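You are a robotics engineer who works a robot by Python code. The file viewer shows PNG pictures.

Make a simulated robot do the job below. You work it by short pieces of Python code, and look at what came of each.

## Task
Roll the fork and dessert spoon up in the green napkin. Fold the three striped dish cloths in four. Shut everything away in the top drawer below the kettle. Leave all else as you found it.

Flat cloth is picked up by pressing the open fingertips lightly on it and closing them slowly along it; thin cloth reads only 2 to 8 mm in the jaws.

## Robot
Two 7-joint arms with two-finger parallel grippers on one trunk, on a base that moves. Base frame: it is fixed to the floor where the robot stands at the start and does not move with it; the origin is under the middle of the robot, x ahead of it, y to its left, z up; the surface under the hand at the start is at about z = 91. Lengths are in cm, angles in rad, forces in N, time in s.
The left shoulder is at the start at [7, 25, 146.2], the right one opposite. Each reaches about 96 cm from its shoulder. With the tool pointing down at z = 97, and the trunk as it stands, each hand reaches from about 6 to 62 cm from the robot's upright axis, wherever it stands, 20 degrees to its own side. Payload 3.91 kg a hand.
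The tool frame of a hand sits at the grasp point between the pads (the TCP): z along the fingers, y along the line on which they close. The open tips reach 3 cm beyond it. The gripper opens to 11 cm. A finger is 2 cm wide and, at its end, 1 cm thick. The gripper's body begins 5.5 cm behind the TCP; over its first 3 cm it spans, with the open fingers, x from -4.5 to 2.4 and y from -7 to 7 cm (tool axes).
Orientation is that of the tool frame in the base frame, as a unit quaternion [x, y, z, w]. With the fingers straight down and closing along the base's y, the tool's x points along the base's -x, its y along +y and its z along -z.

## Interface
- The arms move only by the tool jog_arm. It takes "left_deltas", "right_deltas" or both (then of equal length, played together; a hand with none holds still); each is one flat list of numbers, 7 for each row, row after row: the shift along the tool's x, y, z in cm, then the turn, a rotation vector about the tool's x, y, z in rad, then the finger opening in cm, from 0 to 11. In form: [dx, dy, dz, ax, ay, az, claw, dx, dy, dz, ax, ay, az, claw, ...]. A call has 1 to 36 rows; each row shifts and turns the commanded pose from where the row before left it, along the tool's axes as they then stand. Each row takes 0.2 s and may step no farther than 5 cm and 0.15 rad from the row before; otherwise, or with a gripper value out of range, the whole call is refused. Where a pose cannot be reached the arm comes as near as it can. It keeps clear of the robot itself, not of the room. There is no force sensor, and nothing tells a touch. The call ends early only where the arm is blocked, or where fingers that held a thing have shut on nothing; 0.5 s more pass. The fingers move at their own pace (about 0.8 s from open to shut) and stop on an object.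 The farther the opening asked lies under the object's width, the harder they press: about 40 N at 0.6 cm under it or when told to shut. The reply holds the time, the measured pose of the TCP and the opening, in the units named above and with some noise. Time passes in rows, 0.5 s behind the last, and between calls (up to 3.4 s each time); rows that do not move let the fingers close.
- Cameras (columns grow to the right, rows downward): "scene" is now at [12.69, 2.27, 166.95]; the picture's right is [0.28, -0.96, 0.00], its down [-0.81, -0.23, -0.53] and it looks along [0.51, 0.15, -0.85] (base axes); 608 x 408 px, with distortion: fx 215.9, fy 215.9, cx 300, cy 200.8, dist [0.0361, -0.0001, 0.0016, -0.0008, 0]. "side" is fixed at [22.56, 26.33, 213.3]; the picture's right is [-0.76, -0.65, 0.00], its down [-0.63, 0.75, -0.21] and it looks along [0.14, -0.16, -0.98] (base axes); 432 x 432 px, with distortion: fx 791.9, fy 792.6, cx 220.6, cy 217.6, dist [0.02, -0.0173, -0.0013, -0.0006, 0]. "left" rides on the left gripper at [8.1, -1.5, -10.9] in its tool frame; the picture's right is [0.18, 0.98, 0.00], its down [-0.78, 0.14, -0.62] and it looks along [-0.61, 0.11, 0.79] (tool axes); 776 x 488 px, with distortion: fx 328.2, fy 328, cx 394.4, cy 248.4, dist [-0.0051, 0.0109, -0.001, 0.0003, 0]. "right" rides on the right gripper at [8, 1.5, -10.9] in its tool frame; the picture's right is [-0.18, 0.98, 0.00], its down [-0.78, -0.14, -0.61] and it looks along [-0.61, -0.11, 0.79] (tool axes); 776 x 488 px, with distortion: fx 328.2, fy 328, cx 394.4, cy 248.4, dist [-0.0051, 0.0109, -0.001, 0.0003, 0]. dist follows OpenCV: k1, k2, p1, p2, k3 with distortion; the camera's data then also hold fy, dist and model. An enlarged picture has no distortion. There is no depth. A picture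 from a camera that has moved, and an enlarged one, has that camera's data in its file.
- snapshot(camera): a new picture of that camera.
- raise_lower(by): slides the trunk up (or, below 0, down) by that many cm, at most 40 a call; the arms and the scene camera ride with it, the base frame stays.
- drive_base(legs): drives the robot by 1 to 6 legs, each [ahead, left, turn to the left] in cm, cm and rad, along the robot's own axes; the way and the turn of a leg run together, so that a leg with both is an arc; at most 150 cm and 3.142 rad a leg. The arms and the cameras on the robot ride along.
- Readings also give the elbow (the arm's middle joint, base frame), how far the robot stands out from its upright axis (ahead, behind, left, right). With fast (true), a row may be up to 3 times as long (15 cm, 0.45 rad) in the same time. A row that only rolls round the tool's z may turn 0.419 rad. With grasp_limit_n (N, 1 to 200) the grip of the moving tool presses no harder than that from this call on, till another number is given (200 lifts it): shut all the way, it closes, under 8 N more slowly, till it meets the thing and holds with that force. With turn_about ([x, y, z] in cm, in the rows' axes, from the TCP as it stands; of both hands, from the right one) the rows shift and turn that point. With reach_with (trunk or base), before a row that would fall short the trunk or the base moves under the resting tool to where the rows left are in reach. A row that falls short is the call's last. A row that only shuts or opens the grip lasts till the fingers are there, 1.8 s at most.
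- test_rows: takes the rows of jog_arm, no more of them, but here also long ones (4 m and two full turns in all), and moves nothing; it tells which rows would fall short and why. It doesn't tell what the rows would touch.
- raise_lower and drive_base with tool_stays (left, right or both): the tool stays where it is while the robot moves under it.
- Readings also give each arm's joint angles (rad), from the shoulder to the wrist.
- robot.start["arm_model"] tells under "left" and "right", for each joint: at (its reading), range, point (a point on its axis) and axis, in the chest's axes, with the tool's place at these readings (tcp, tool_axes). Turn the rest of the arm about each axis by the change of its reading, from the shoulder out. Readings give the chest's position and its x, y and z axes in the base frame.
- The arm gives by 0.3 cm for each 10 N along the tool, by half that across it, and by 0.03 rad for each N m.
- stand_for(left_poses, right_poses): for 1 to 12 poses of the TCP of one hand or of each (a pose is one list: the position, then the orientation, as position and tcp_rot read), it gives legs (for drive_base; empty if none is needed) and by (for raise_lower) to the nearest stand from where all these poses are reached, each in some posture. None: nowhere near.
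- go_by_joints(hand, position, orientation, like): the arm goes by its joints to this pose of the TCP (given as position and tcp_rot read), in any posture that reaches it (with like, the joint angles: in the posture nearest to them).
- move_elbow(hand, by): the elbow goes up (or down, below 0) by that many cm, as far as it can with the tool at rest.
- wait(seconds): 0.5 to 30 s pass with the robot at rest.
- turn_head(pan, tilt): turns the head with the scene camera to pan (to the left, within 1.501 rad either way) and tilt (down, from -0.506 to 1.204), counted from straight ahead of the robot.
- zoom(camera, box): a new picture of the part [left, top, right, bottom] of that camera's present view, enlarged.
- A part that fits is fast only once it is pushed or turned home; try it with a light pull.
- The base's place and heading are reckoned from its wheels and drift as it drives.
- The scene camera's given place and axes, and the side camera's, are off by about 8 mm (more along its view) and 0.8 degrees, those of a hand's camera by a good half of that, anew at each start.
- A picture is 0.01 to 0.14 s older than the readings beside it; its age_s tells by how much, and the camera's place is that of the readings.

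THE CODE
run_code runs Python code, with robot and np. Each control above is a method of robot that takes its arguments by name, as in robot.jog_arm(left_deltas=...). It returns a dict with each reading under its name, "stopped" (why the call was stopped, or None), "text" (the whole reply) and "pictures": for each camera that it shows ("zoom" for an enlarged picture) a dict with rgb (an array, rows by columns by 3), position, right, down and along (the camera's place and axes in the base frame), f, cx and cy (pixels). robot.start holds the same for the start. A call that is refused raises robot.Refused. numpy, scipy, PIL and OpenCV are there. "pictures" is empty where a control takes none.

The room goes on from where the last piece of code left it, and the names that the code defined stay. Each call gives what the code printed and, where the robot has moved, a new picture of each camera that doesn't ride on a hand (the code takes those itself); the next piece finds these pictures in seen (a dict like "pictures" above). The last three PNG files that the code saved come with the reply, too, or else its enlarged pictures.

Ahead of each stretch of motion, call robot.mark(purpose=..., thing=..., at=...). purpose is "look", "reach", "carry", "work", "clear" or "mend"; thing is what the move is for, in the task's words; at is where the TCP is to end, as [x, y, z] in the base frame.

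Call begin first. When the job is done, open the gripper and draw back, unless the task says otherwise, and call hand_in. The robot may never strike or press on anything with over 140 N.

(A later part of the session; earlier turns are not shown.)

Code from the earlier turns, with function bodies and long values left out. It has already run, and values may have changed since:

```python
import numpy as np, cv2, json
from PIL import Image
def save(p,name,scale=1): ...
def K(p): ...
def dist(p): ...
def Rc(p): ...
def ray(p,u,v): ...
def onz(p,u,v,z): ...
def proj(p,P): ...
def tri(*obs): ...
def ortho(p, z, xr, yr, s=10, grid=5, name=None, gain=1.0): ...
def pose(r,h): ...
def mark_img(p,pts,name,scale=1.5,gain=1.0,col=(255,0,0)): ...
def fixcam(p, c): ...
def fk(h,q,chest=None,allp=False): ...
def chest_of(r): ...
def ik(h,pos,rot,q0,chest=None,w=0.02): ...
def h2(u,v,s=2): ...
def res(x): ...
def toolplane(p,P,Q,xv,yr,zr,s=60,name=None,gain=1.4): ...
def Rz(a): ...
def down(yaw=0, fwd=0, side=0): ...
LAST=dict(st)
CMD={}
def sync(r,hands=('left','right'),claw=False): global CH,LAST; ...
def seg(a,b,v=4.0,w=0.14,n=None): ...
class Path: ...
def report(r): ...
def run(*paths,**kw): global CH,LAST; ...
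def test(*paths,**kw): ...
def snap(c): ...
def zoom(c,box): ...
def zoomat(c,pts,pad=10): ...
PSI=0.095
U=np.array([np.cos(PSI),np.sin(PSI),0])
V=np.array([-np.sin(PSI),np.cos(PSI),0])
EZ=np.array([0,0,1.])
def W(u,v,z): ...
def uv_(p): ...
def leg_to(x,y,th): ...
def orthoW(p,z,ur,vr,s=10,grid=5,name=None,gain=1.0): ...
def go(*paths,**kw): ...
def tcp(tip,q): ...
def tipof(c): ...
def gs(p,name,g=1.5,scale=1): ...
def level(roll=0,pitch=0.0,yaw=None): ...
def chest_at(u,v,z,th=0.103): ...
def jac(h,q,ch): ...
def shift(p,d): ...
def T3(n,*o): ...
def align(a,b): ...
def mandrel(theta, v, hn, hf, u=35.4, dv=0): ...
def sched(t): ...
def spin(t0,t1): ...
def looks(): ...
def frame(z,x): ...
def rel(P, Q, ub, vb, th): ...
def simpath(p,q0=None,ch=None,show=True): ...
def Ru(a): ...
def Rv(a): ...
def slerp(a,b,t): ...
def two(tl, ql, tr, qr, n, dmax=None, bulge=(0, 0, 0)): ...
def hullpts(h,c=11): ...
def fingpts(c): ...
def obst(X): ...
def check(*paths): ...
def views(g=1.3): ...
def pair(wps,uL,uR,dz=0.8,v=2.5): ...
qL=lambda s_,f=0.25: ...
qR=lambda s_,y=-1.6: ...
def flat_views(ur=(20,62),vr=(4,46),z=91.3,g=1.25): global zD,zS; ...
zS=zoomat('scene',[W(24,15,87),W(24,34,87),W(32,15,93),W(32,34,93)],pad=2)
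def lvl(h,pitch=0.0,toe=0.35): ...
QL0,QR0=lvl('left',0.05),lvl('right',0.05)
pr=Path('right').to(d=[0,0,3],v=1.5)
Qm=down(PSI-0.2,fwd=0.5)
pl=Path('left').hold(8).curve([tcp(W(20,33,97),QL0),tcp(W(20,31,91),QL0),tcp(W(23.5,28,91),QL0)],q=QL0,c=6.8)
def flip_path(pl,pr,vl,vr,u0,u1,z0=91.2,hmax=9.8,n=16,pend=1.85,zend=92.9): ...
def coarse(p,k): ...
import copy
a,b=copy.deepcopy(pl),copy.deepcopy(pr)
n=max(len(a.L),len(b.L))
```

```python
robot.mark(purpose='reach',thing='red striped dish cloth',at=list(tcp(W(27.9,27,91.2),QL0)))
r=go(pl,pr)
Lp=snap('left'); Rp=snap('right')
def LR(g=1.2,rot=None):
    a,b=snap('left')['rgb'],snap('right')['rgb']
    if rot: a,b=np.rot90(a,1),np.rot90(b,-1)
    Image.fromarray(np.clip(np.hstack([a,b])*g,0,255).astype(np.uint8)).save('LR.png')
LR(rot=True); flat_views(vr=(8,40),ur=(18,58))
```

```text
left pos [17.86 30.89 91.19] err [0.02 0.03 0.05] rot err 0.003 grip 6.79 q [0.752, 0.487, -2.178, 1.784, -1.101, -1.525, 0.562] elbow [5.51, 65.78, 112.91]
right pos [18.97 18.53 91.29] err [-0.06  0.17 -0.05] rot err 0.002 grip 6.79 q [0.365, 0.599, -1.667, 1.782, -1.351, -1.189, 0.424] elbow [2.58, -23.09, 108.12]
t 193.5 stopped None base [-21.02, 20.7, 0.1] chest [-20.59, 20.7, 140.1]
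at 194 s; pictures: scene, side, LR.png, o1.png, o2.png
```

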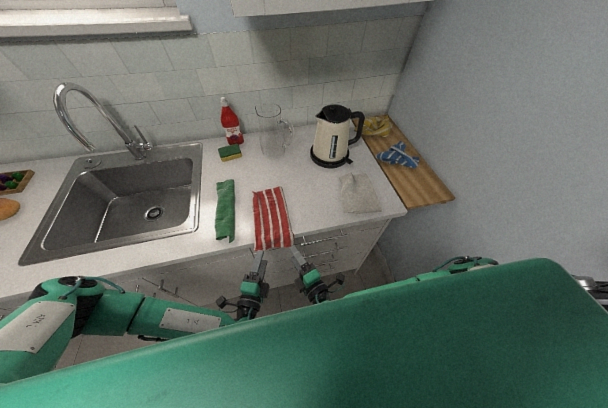

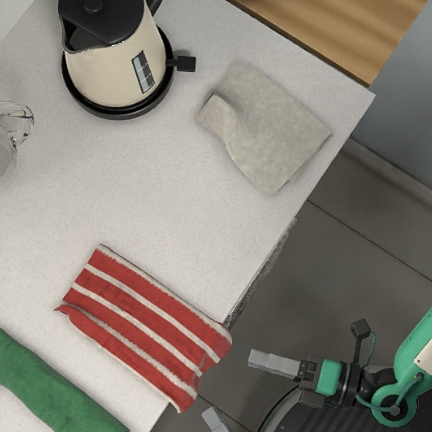

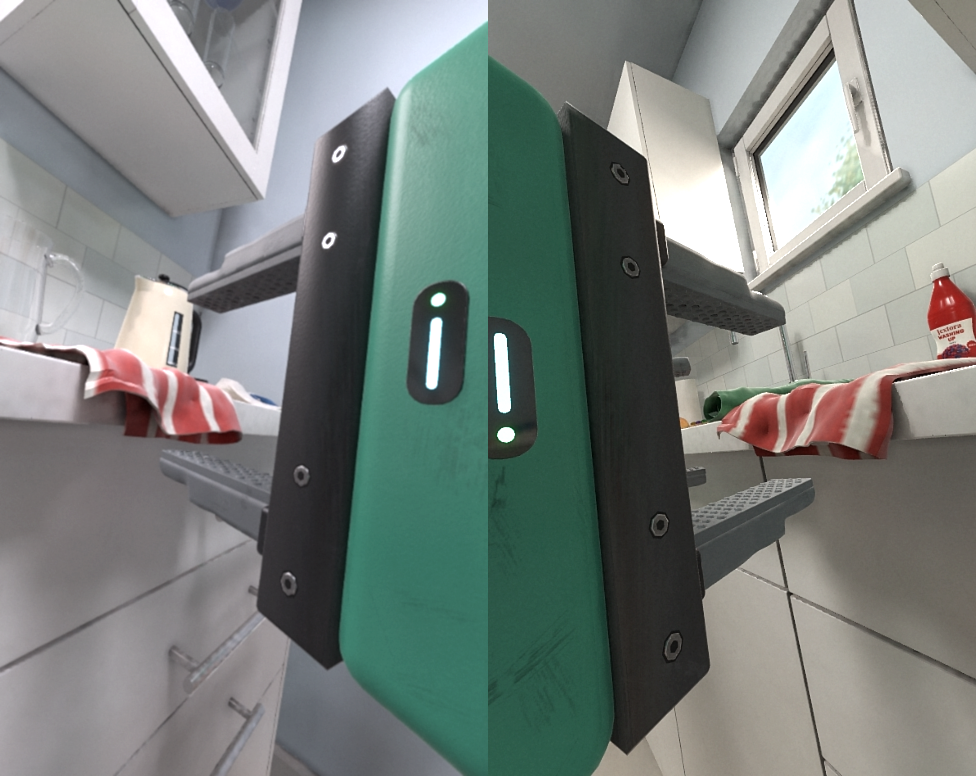

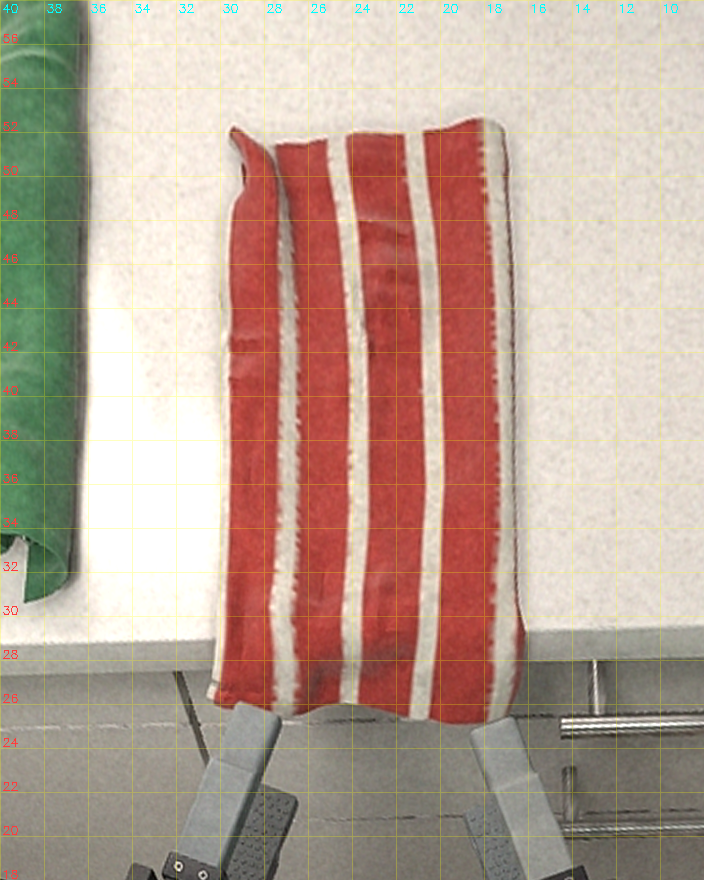

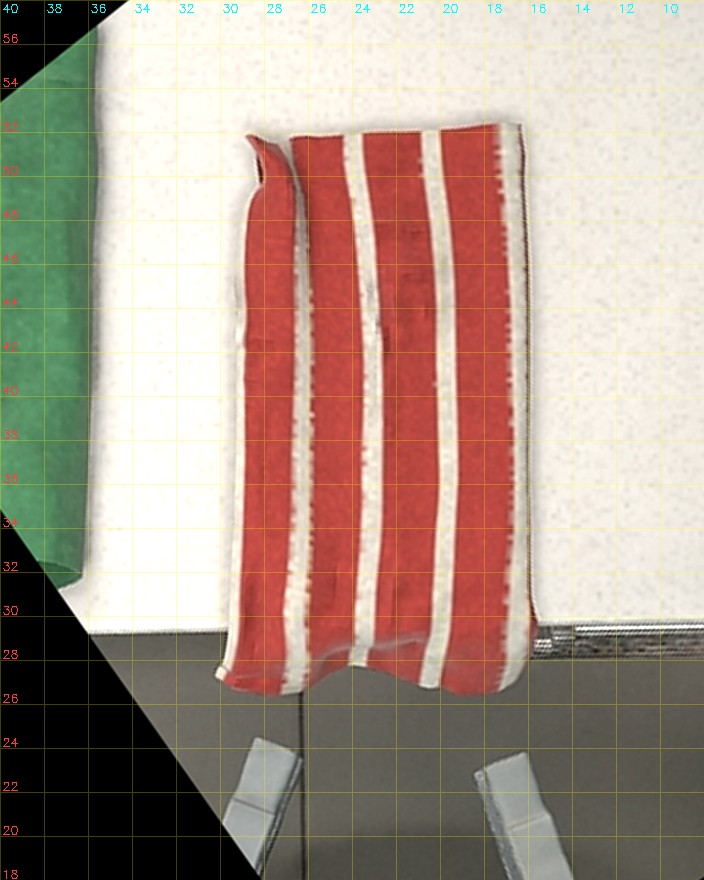

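```python
zL=zoom('left',[300,60,460,260]); zR=zoom('right',[340,70,500,290])
Image.fromarray(np.clip(np.rot90(zL['rgb'],1)*1.5,0,255).astype(np.uint8)).resize((974,1552),Image.LANCZOS).crop((0,300,974,1250)).save('L.png')
Image.fromarray(np.clip(np.rot90(zR['rgb'],-1)*1.5,0,255).astype(np.uint8)).resize((974,1552),Image.LANCZOS).crop((0,300,974,1250)).save('R.png')
def unL(x,y): X,Y=h2(x,y+300); return (775-Y,X)
def unR(x,y): X,Y=h2(x,y+300); return (Y,486-X)
```

```text
at 194 s; pictures: L.png, R.png
```

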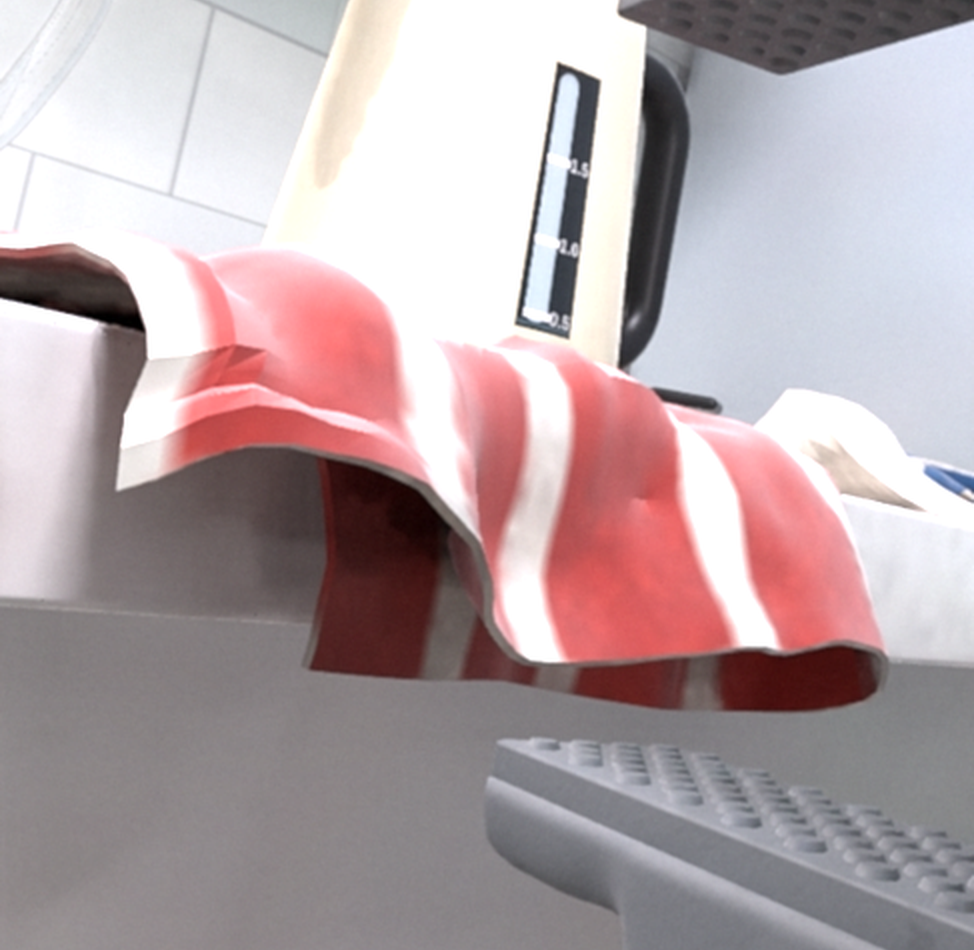

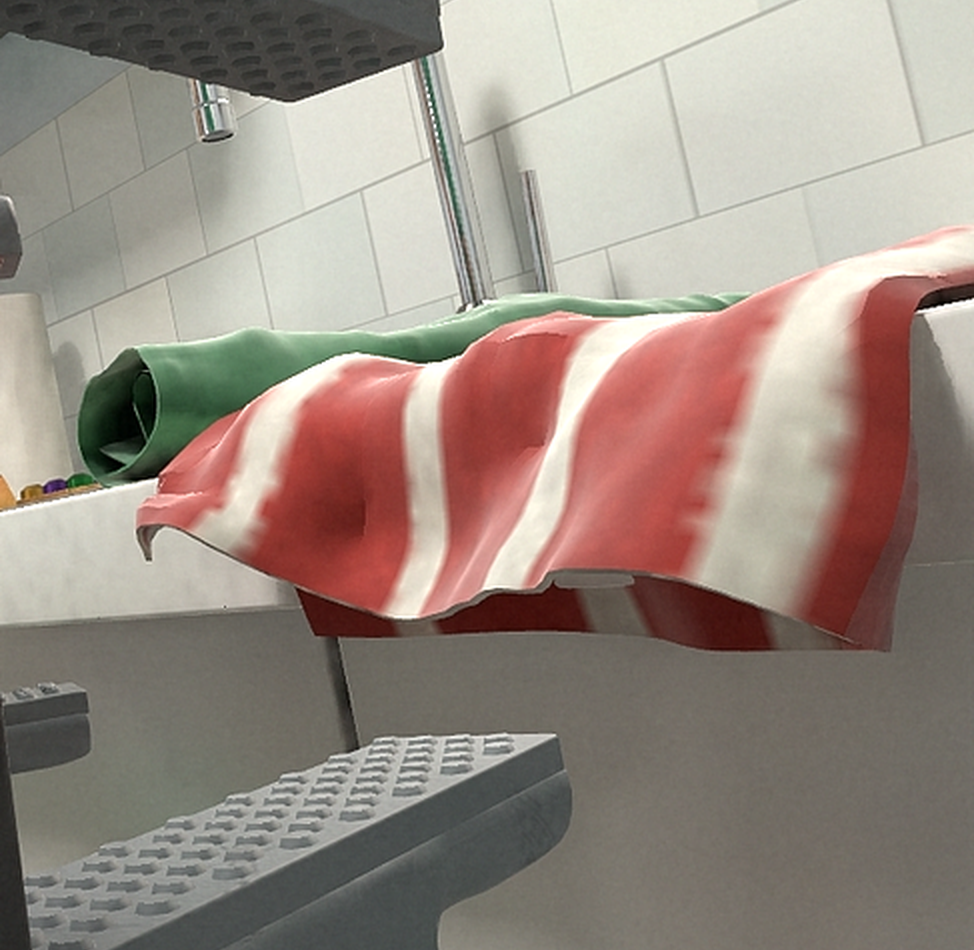

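```python
T3('bottom corner',(zL,*unL(307,669)),(zR,*unR(314,636)))
T3('top corner',(zL,*unL(118,490)),(zR,*unR(149,561)))
T3('bottom stripe1',(zL,*unL(440,678)),(zR,*unR(420,636)))
T3('bottom stripe3',(zL,*unL(700,709)),(zR,*unR(812,650)))
T3('crease',(zL,*unL(886,672)),(zR,*unR(860,645)))
T3('top dip',(zL,*unL(540,663)),(zR,*unR(405,617)))
def onu(p,x,y,u0):
    d=ray(p,x,y); o=np.array(p['position']); return o+d*(u0-o@U)/(d@U)
for u0 in(28.6,29,29.4): print(u0,'L top',uv_(onu(zL,*unL(60,313),u0)).round(1),'L low',uv_(onu(zL,*unL(150,612),u0)).round(1),'R top',uv_(onu(zR,*unR(940,308),u0)).round(1),'R low',uv_(onu(zR,*unR(940,565),u0)).round(1))
orthoW(zS,91,(26,33),(8,40),s=35,grid=1,name='o1.png')
```

```text
bottom corner [28.5 27.2 87.6] [0.23, 0.23]
top corner [27.5 30.6 89.4] [0.17, 0.17]
bottom stripe1 [28.9 24.8 87.5] [0.24, 0.24]
bottom stripe3 [29.7 18.3 87. ] [0.3, 0.3]
crease [27.6 16.1 87.8] [0.01, 0.01]
top dip [28.  24.  87.9] [0.28, 0.28]
28.6 L top [28.6 30.9 90.8] L low [28.6 29.2 87.9] R top [28.6 15.  91.1] R low [28.6 15.6 88.4]
29 L top [29.  30.6 90.8] L low [29.  28.9 87.8] R top [29.  15.2 91.2] R low [29.  15.8 88.4]
29.4 L top [29.4 30.4 90.8] L low [29.4 28.7 87.8] R top [29.4 15.4 91.2] R low [29.4 16.1 88.3]
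at 194 s; pictures: o1.png
```

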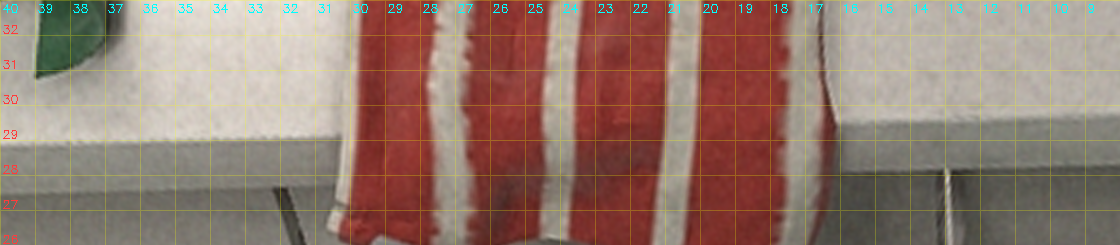

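```python
QLa=lvl('left',-0.15,0.12); QRa=down(PSI+0.75,fwd=0.3)
pl=Path('left').curve([tcp(W(25,29.6,90.6),QLa),tcp(W(27,29.5,90.6),QLa)],q=QLa,c=4.6,v=1.5).to(tcp(W(28.6,29.4,90.8),QLa),v=0.6)
pr=Path('right').curve([tcp(W(24,16,102),QR0),tcp(W(40,20,104),QRa),tcp(W(50.3,27.8,103),QRa),tcp(W(50.8,28.0,96.5),QRa)],q=QRa,c=4.5,v=3.2)
check(pl,pr)
robot.mark(purpose='mend',thing='red striped dish cloth',at=list(tcp(W(51,28,92),QRa)))
r=go(pl,pr)
zL=zoom('left',[300,80,480,260]); Image.fromarray(np.clip(np.rot90(zL['rgb'],1)*1.5,0,255).astype(np.uint8)).resize((730,1164),Image.LANCZOS).save('L.png')
zR=zoom('right',[300,60,540,260]); gs(zR,'R.png',1.2,1.5)
zS=zoomat('scene',[W(46,23,91),W(46,33,91),W(54,23,96),W(54,33,96)],pad=2); gs(zS,'zS.png',1.3,1.5)
```

```text
left {}
right {}
between 7.8
left pos [22.43 32.05 90.4 ] err [-0.29 -0.01  0.05] rot err 0.005 grip 4.61 q [0.658, 0.398, -2.035, 1.557, -1.161, -1.681, 0.564] elbow [4.31, 62.3, 109.78]
right pos [47.32 32.15 99.29] err [-0.01  0.12 -0.08] rot err 0.004 grip 4.45 q [0.833, 0.019, -0.881, 1.141, 0.613, -1.412, 0.03] elbow [18.81, 0.3, 114.1]
t 197.2 stopped None base [-21.02, 20.7, 0.1] chest [-20.52, 20.79, 140.1]
at 197 s; pictures: scene, side, L.png, R.png, zS.png
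```

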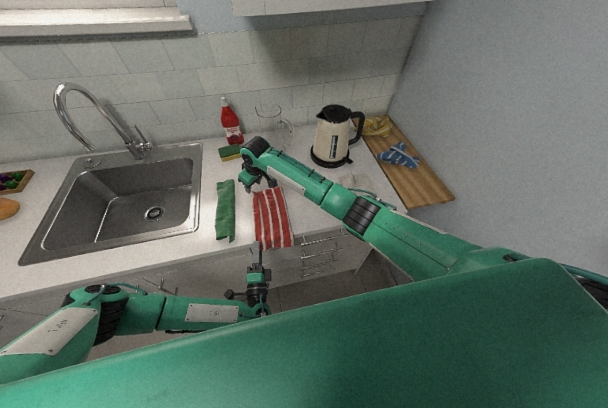

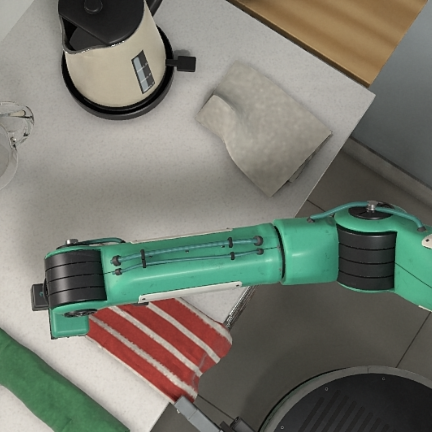

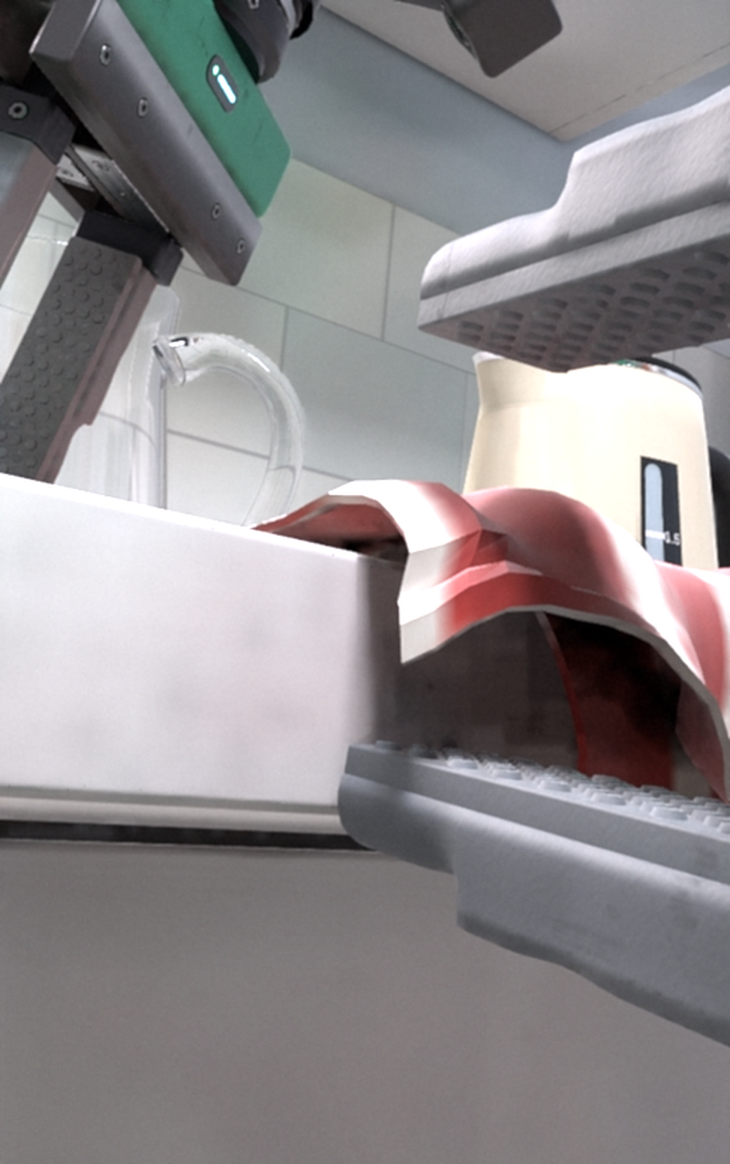

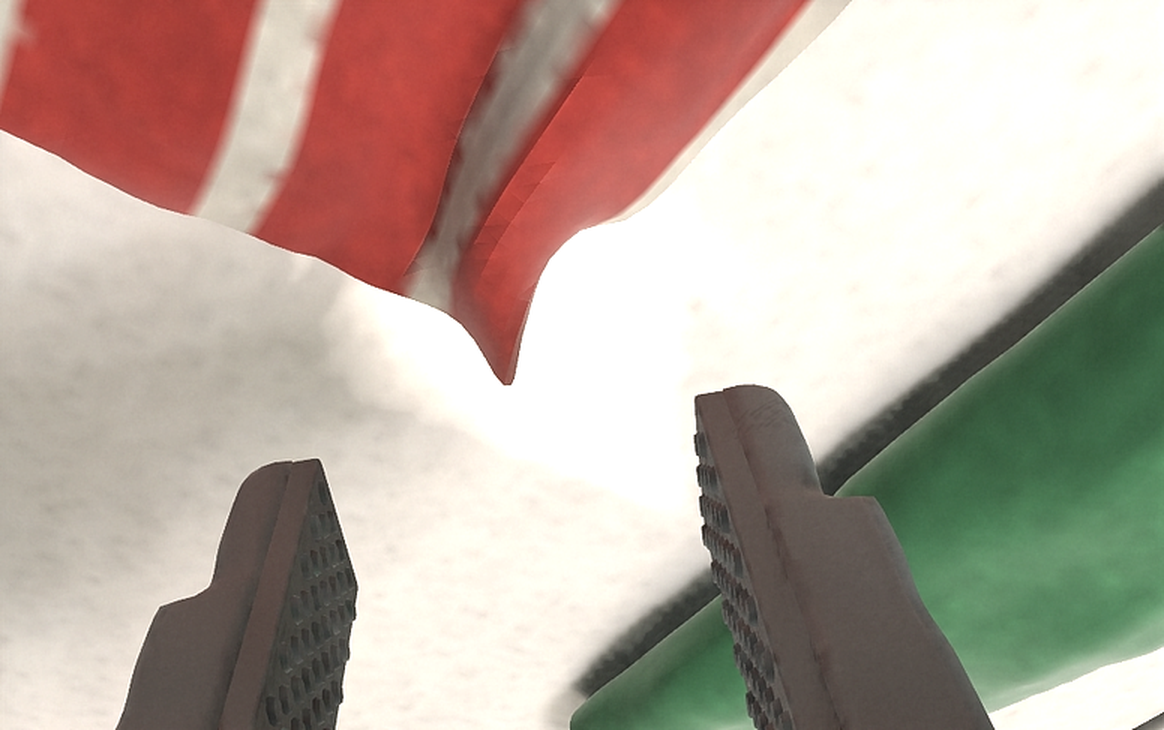

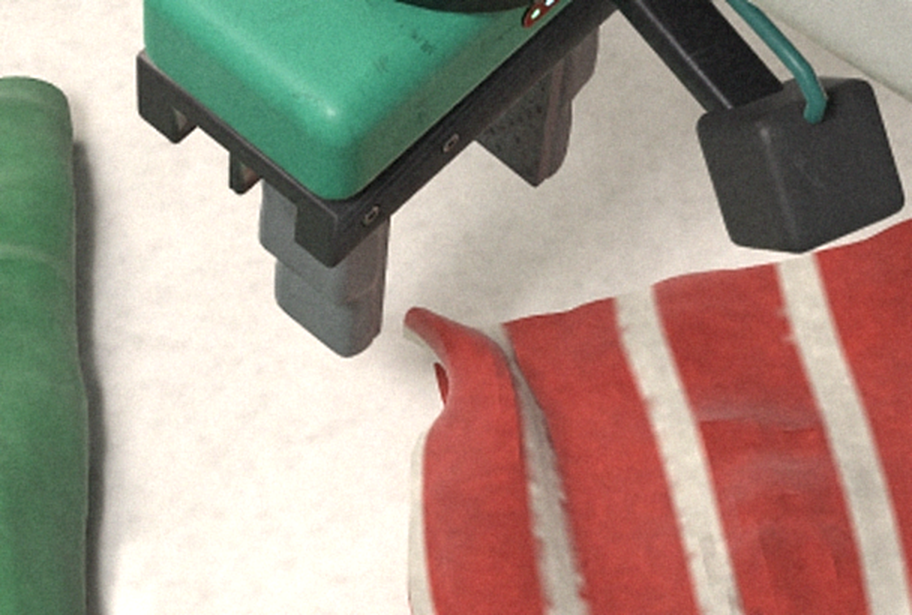

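```python
bk=T3('beak',(zR,*h2(508,384,1.5)),(zS,*h2(412,309,1.5)))
T3('stripe at far edge',(zR,*h2(410,293,1.5)),(zS,*h2(503,326,1.5)))
T3('stripe2 at far edge',(zR,*h2(251,234,1.5)),(zS,*h2(613,298,1.5)))
pl=Path('left').to(tcp(W(27.9,29.4,90.9),QLa),c=3.0,n=2).to(tcp(W(27.7,29.4,91.2),QLa),c=0.6,n=3).to(c=0)
r=go(pl,grasp_limit_n=40)
zL=zoom('left',[300,80,480,260]); Image.fromarray(np.clip(np.rot90(zL['rgb'],1)*1.5,0,255).astype(np.uint8)).resize((730,1164),Image.LANCZOS).save('L.png')
```

```text
beak [52.4 29.4 91.5] [0.3, 0.3]
stripe at far edge [52.7 27.7 90. ] [0.27, 0.27]
stripe2 at far edge [54.  25.4 88.6] [0.2, 0.2]
left pos [21.75 32.01 90.82] err [-0.07  0.04  0.07] rot err 0.003 grip 0.18 q [0.651, 0.405, -2.035, 1.581, -1.171, -1.695, 0.548] elbow [4.02, 62.5, 109.79]
right pos [47.34 32.15 99.29] err [ 0.01  0.12 -0.08] rot err 0.004 grip 4.45 q [0.833, 0.019, -0.881, 1.145, 0.611, -1.412, 0.031] elbow [18.81, 0.3, 114.1]
t 198.6 stopped None base [-21.02, 20.7, 0.1] chest [-20.44, 20.82, 140.07]
at 199 s; pictures: scene, side, L.png
```

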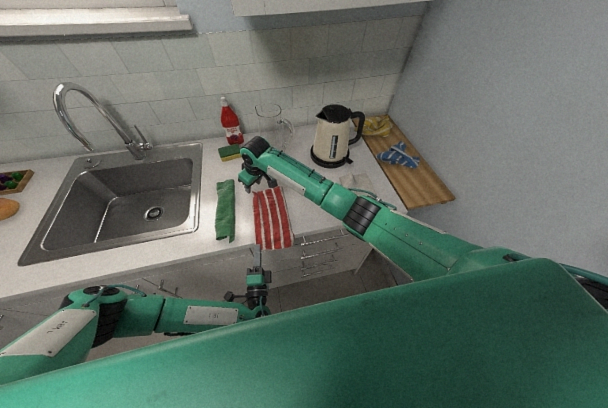

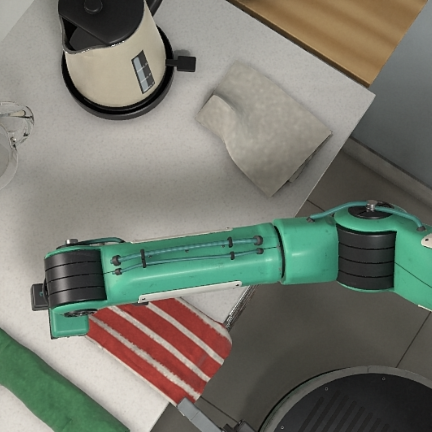

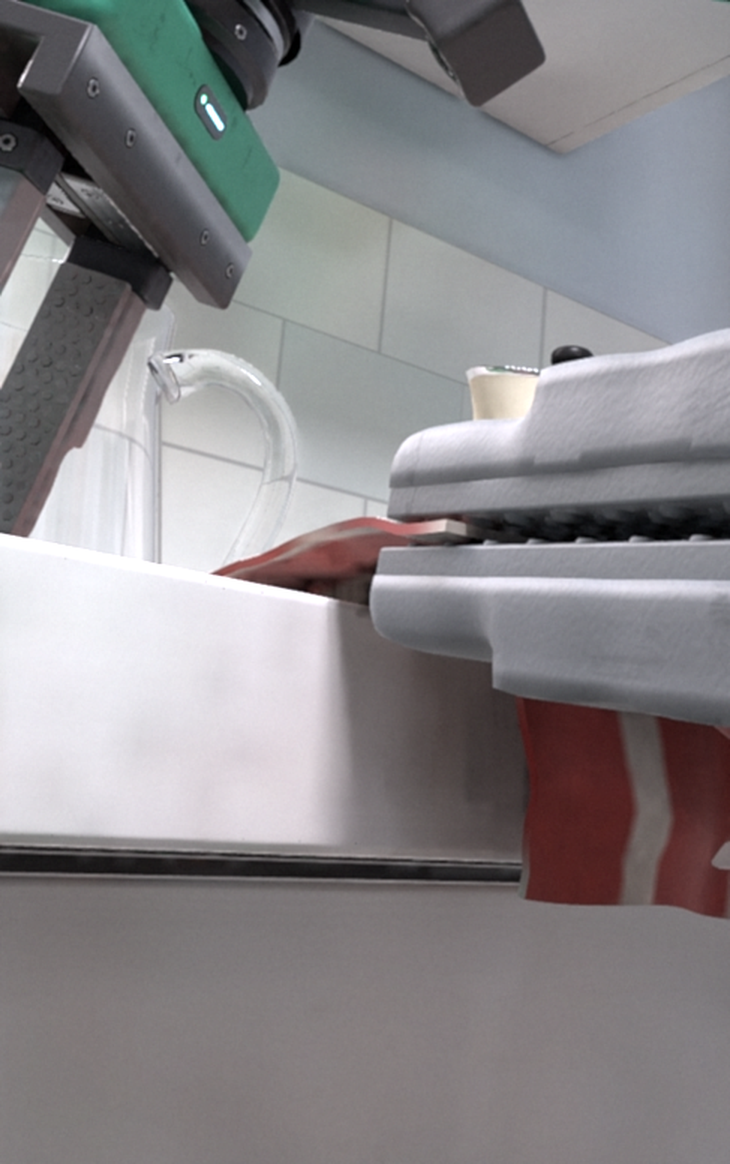

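```python
import inspect
names=['W','uv_','Rz','Ru','Rv','down','frame','level','lvl','tcp','tipof','pose','sync','Path','go','run','test','coarse','simpath','check','two','pair','qL','qR','flip_path','slerp','align','leg_to','rel','snap','zoom','zoomat','gs','h2','T3','tri','onz','onu','proj','orthoW','flat_views','LR','views']
print(LAST['text'])
views()
```

```text
time_s: 198.6
left_position: [21.75, 32.01, 90.82]
left_tcp_rot: [0.471, 0.452, 0.533, 0.539]
left_grip_width: 0.18
left_joint angles: [0.651, 0.405, -2.035, 1.581, -1.171, -1.695, 0.548]
left_elbow: [4.02, 62.5, 109.79]
right_position: [47.34, 32.15, 99.29]
right_tcp_rot: [-0.406, 0.902, 0.06, 0.135]
right_grip_width: 4.45
right_joint angles: [0.833, 0.019, -0.881, 1.145, 0.611, -1.412, 0.031]
right_elbow: [18.81, 0.3, 114.1]
left joints allow a turn about the tool's z of: [3.665, -2.443]
trunk travel left (down, up): [-83.6, 10.4]
robot x, y, heading: [-21.02, 20.7, 0.1]
stands out: [73.0, 29.0, 47.0, 32.0]
chest position: [-20.44, 20.82, 140.07]
chest axes: [[0.995, 0.1, -0.0035], [-0.1, 0.995, -0.0006], [0.0034, 0.0009, 1.0]]
head pan, tilt: [-0.201, 0.951]
at 199 s; pictures: L.png, R.png, zS.png
```

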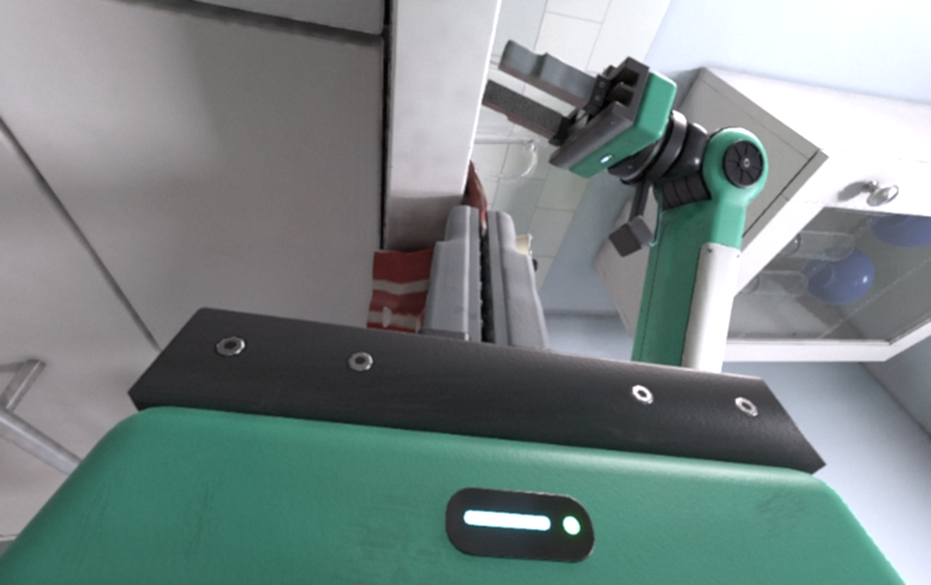

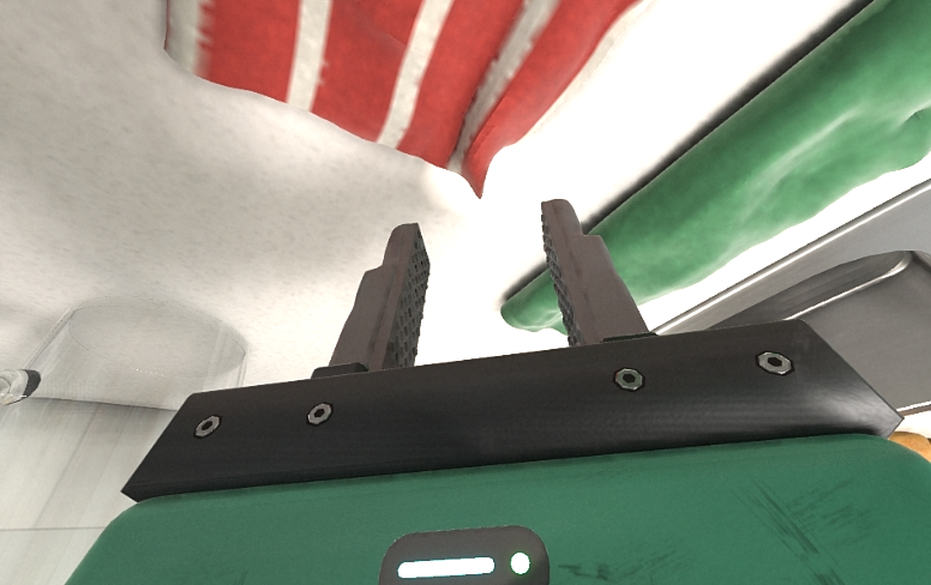

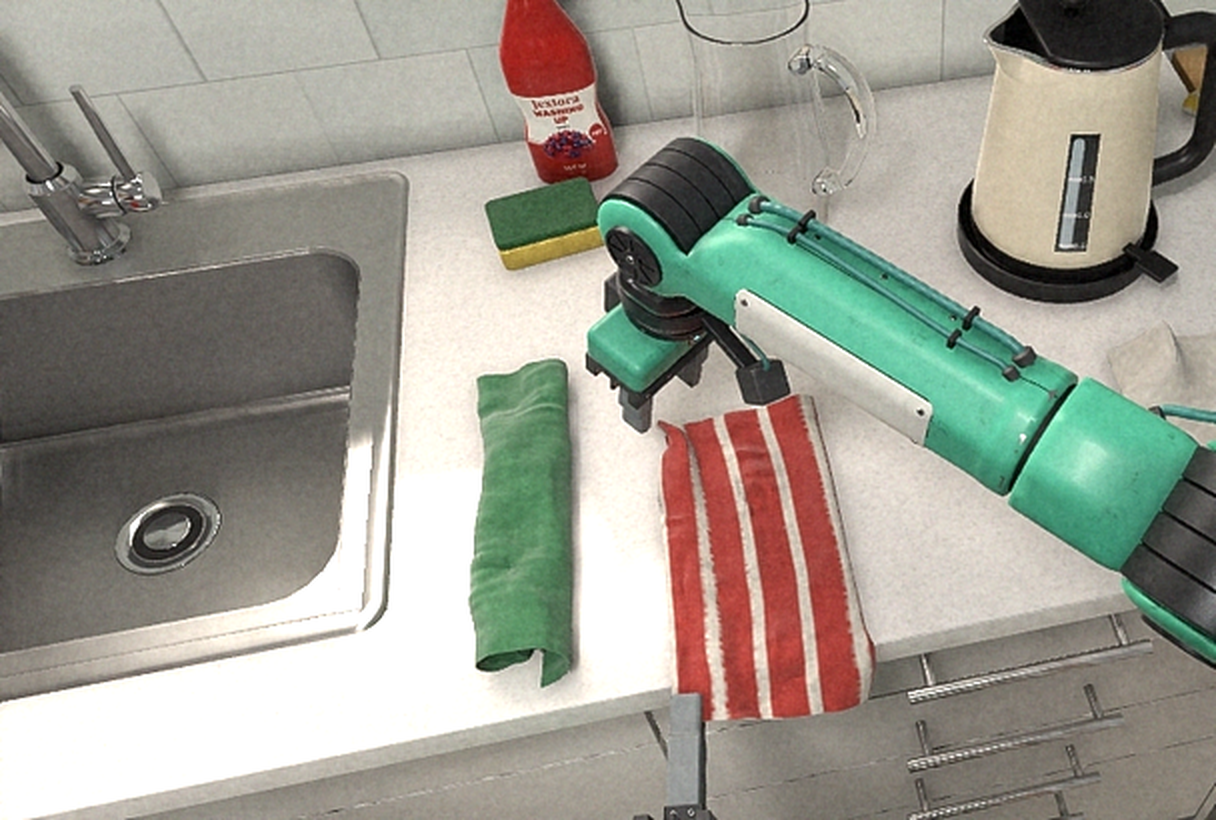

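```python
from PIL import ImageDraw
def overlay(p,pts,name,g=1.0,scale=1,cols=None):
    im=Image.fromarray(np.clip(p['rgb']*float(g),0,255).astype(np.uint8))
    if scale!=1: im=im.resize((int(im.width*scale),int(im.height*scale)),Image.LANCZOS)
    d=ImageDraw.Draw(im)
    for i,(x,y) in enumerate((proj(p,pts)+.5)*scale-.5):
        c=(cols[i] if cols else 'cyan'); d.ellipse([x-3,y-3,x+3,y+3],outline=c)
    im.save(name)
def padpts(tip,Q,c): return [tip+Q.apply([x,s*c/2,0]) for x in(-1,1) for s in(-1,1)]+[tip]
zr=zoomat('right',[W(46,23,91),W(56,23,91),W(46,34,91),W(56,34,91)],pad=5)
overlay(zr,padpts(W(51.2,28.2,91.6),QRa,4.5)+padpts(W(51.2,28.2,91.6),QRa,0.2),'a.png',1.0,1.3)
zs=zoomat('scene',[W(46,23,91),W(56,23,91),W(46,34,91),W(56,34,91)],pad=5)
overlay(zs,padpts(W(51.2,28.2,91.6),QRa,4.5),'b.png',1.2,1.5)
print(zr['rgb'].shape, zs['rgb'].shape, uv_(tipof(CMD['right'])))
```

```text
(487, 776, 3) (410, 608, 3) [50.8 28.  96.5]
at 199 s; pictures: a.png, b.png
```

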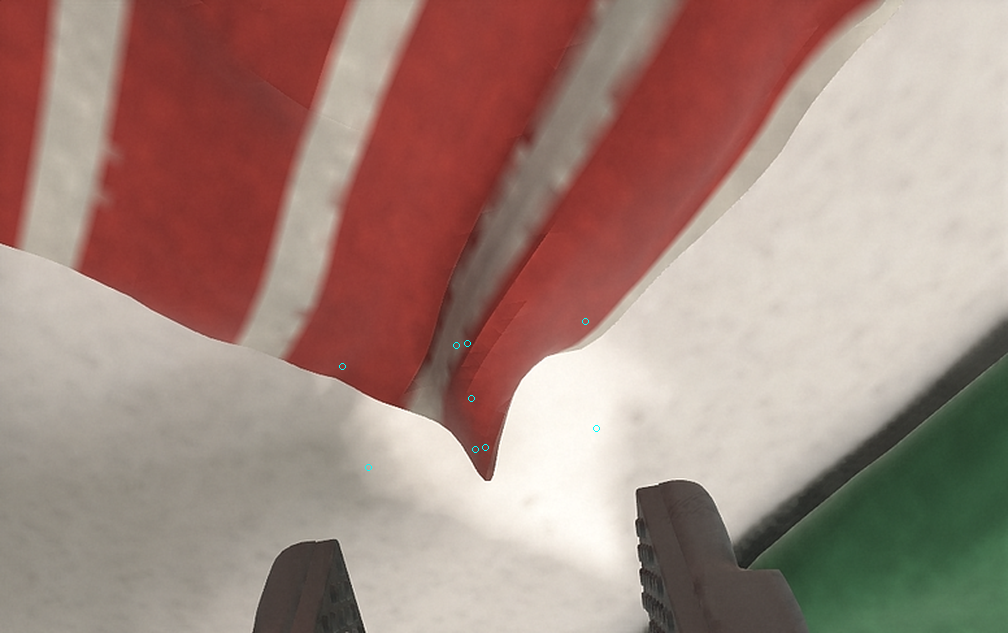

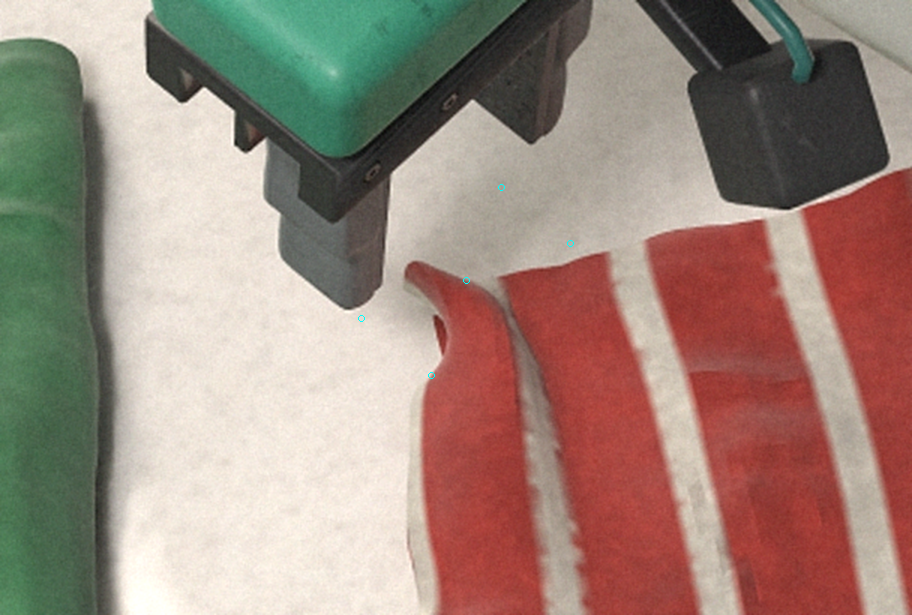

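```python
tip=W(51.35,28.45,91.85)
robot.mark(purpose='reach',thing='red striped dish cloth',at=list(tcp(tip,QRa)))
p=Path('right').to(tcp(tip+W(0,0,1.2),QRa),QRa,4.0,v=2.0).to(tcp(tip,QRa),QRa,3.4,v=0.7)
for i,c in enumerate([2.6,1.8,1.2,0,0]): p.to(tcp(tip+W(0,0,-0.0+0.0*i),QRa)+W(0.05*(i+1),0.05*(i+1),0)*0.0+QRa.apply([0.11*((i+1)%2),0,0]),QRa,c,n=1)
r=go(p)
views()
```

```text
left pos [21.76 32.   90.83] err [-0.06  0.03  0.08] rot err 0.003 grip 0.18 q [0.651, 0.405, -2.035, 1.58, -1.171, -1.695, 0.55] elbow [4.02, 62.5, 109.79]
right pos [47.79 32.62 94.71] err [0.03 0.17 0.03] rot err 0.004 grip 0.26 q [0.812, -0.016, -0.89, 1.018, 0.599, -1.304, -0.014] elbow [18.11, 1.6, 113.51]
t 200.7 stopped None base [-21.02, 20.7, 0.1] chest [-20.46, 20.82, 140.07]
at 201 s; pictures: scene, side, L.png, R.png, zS.png
```

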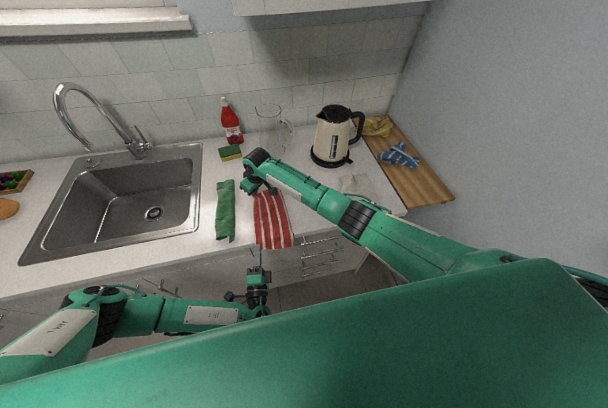

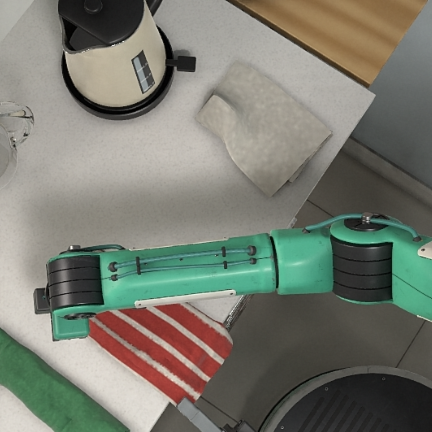

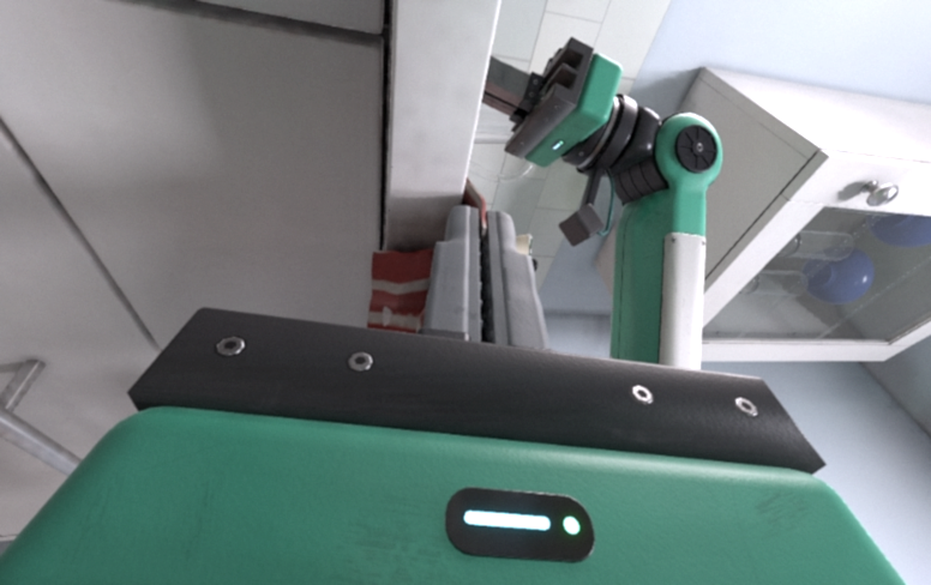

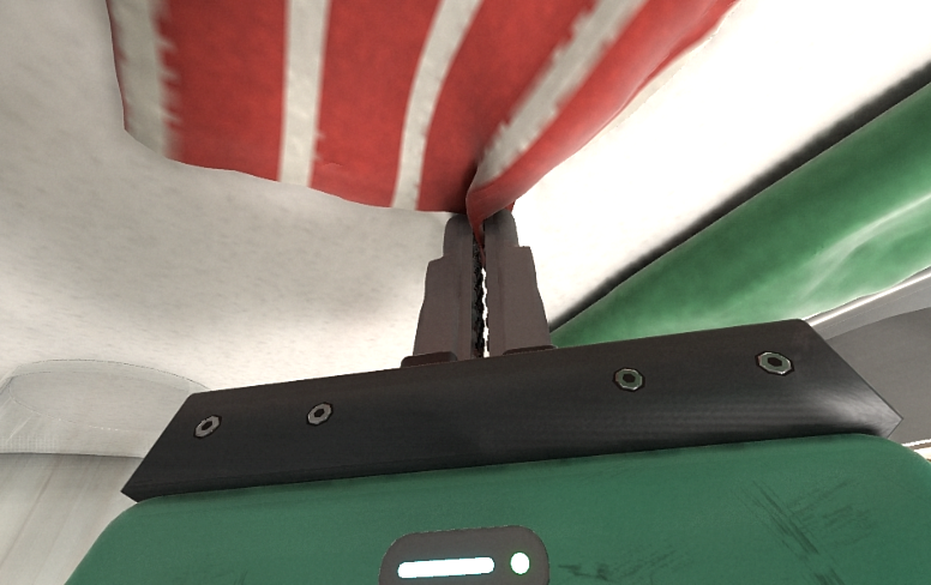

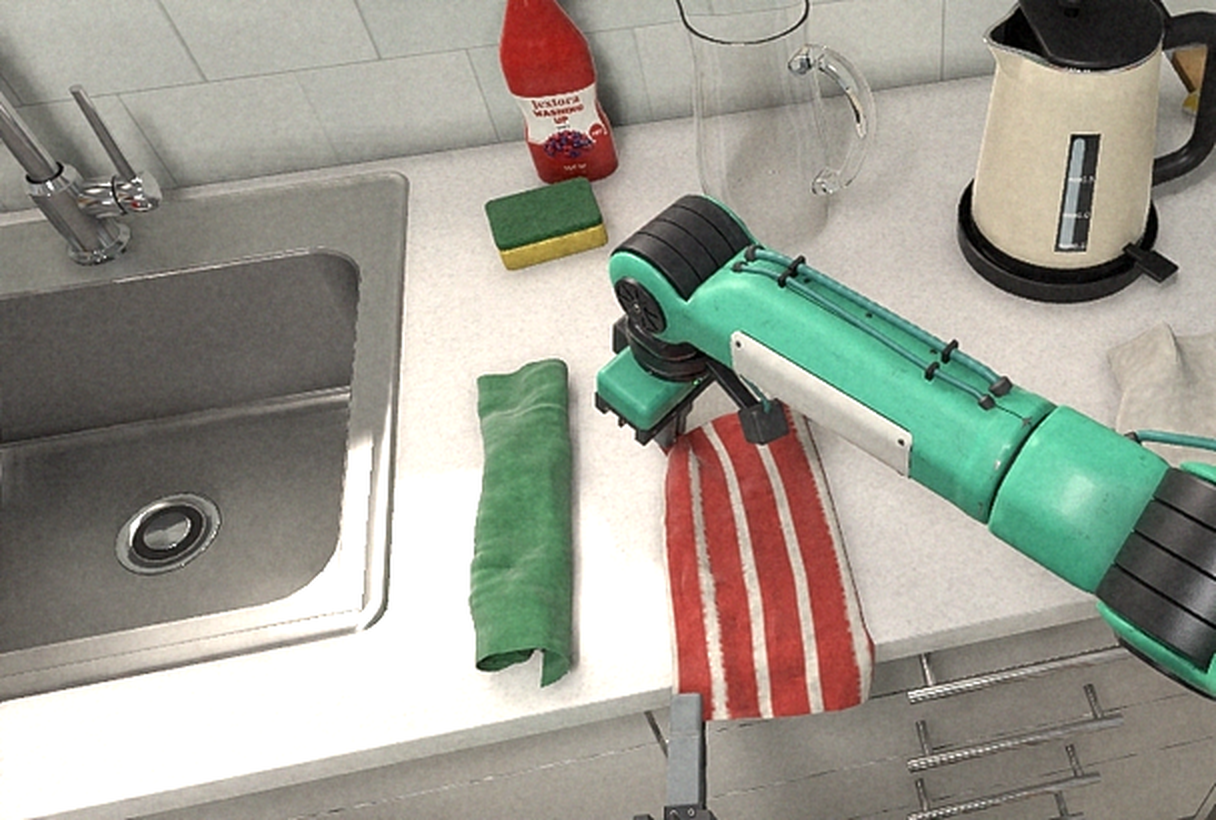

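```python
QLh=Rv(0.1)*Rz(-0.12)*frame(U,EZ)
QRh=down(PSI+0.35,fwd=0.3)
l0,r0=uv_(tipof(CMD['left'])),uv_(tipof(CMD['right'])); print(l0,r0,np.linalg.norm(l0-r0))
def both(wps,n_each=None,v=2.6,w=0.14):
    pl,pr=Path('left'),Path('right')
    for tl,ql,tr,qr in wps:
        l0,r0=tipof(pl.end),tipof(pr.end); a0,b0=pl.end[1],pr.end[1]
        n=int(np.ceil(max(np.linalg.norm(tl-l0)/v,np.linalg.norm(tr-r0)/v,(a0.inv()*ql).magnitude()/w,(b0.inv()*qr).magnitude()/w,1)-1e-6))
        for t in np.arange(1,n+1)/n:
            a,b=slerp(a0,ql,t),slerp(b0,qr,t)
            pl.L.append((tcp(l0+(tl-l0)*t,a),a,pl.end[2])); pr.L.append((tcp(r0+(tr-r0)*t,b),b,pr.end[2]))
    return pl,pr
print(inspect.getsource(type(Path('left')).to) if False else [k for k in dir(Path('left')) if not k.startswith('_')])
wps=[(W(28.0,28.5,98),slerp(QLa,QLh,0.3),W(51.6,28.0,98),slerp(QRa,QRh,0.3)),
     (W(28.3,29,110),slerp(QLa,QLh,0.9),W(51.9,29,109.5),slerp(QRa,QRh,0.9)),
     (W(29.5,32,118),QLh,W(53.1,32,117.5),QRh)]
pl,pr=both(wps,v=3.0)
print(len(pl.L)); test(pl,pr); simpath(pl); simpath(pr); check(pl,pr)
```

```text
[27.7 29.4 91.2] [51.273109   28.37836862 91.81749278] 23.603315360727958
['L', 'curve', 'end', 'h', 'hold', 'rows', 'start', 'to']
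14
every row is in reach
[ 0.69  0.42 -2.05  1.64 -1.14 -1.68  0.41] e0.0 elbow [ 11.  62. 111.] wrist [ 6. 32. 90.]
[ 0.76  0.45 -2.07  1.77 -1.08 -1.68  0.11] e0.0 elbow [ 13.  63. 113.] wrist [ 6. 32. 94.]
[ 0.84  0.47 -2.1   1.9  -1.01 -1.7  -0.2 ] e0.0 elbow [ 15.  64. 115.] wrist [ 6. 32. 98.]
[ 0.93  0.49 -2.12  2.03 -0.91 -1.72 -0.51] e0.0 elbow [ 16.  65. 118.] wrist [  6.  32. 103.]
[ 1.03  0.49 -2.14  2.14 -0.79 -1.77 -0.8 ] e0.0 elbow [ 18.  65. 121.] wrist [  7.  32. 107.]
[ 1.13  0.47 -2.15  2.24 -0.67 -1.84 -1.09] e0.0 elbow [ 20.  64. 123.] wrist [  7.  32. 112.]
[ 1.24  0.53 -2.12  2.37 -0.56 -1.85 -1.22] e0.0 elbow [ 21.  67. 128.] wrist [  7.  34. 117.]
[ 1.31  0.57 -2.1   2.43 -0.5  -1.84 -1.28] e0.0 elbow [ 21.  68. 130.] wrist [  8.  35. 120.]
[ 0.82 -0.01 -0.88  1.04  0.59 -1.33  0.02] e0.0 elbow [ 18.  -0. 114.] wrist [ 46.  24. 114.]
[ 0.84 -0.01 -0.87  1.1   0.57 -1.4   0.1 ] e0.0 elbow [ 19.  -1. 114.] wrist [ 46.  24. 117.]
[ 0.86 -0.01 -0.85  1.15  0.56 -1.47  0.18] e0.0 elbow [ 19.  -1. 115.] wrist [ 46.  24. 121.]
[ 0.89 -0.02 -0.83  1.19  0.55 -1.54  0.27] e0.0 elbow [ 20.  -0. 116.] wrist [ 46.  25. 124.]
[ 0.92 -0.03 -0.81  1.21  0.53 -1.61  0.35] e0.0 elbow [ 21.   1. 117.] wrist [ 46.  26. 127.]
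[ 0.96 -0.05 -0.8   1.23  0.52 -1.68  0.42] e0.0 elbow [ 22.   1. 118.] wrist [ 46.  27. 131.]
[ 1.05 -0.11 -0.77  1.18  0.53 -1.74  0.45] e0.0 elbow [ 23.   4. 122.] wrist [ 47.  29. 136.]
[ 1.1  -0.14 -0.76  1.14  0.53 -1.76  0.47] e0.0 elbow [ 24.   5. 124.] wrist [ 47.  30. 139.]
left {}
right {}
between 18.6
at 201 s; pictures: scene, side
```

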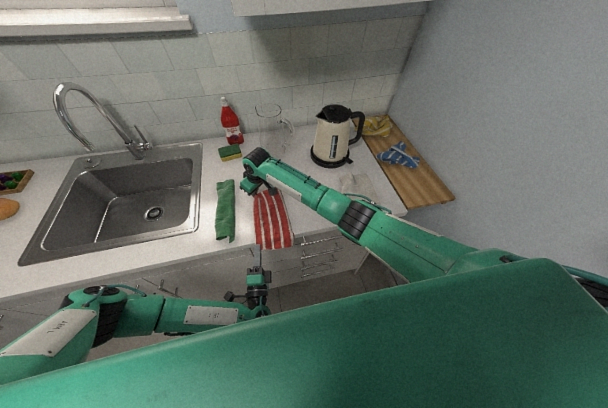

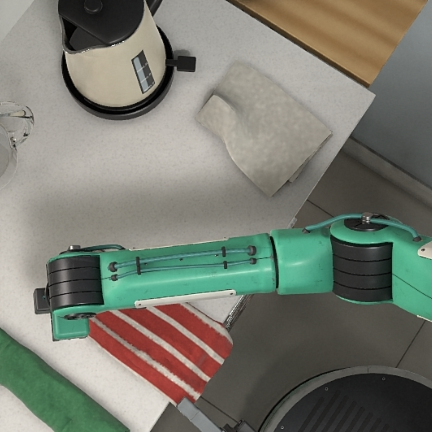

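```python
robot.mark(purpose='mend',thing='red striped dish cloth',at=list(pl.end[0]))
r=go(pl,pr)
gs(snap('left'),'L.png',1.3,1.2); gs(snap('right'),'R.png',1.3,1.2)
zS=zoomat('scene',[W(24,16,88),W(24,42,88),W(56,16,122),W(56,42,122),W(24,42,122),W(24,16,122)],pad=3); gs(zS,'zS.png',1.3,2)
```

```text
left pos [ 23.33  34.78 118.41] err [-0.02  0.05  0.11] rot err 0.007 grip 0.18 q [1.159, 0.621, -1.958, 2.436, -0.579, -1.78, -1.415] elbow [11.72, 71.0, 126.02]
right pos [ 48.92  36.68 120.41] err [-0.1   0.17  0.04] rot err 0.004 grip 0.26 q [1.098, -0.136, -0.766, 1.169, 0.541, -1.777, 0.483] elbow [23.39, 6.89, 123.49]
t 204.6 stopped None base [-21.02, 20.7, 0.1] chest [-20.36, 20.87, 140.1]
at 206 s; pictures: scene, side, L.png, R.png, zS.png
```

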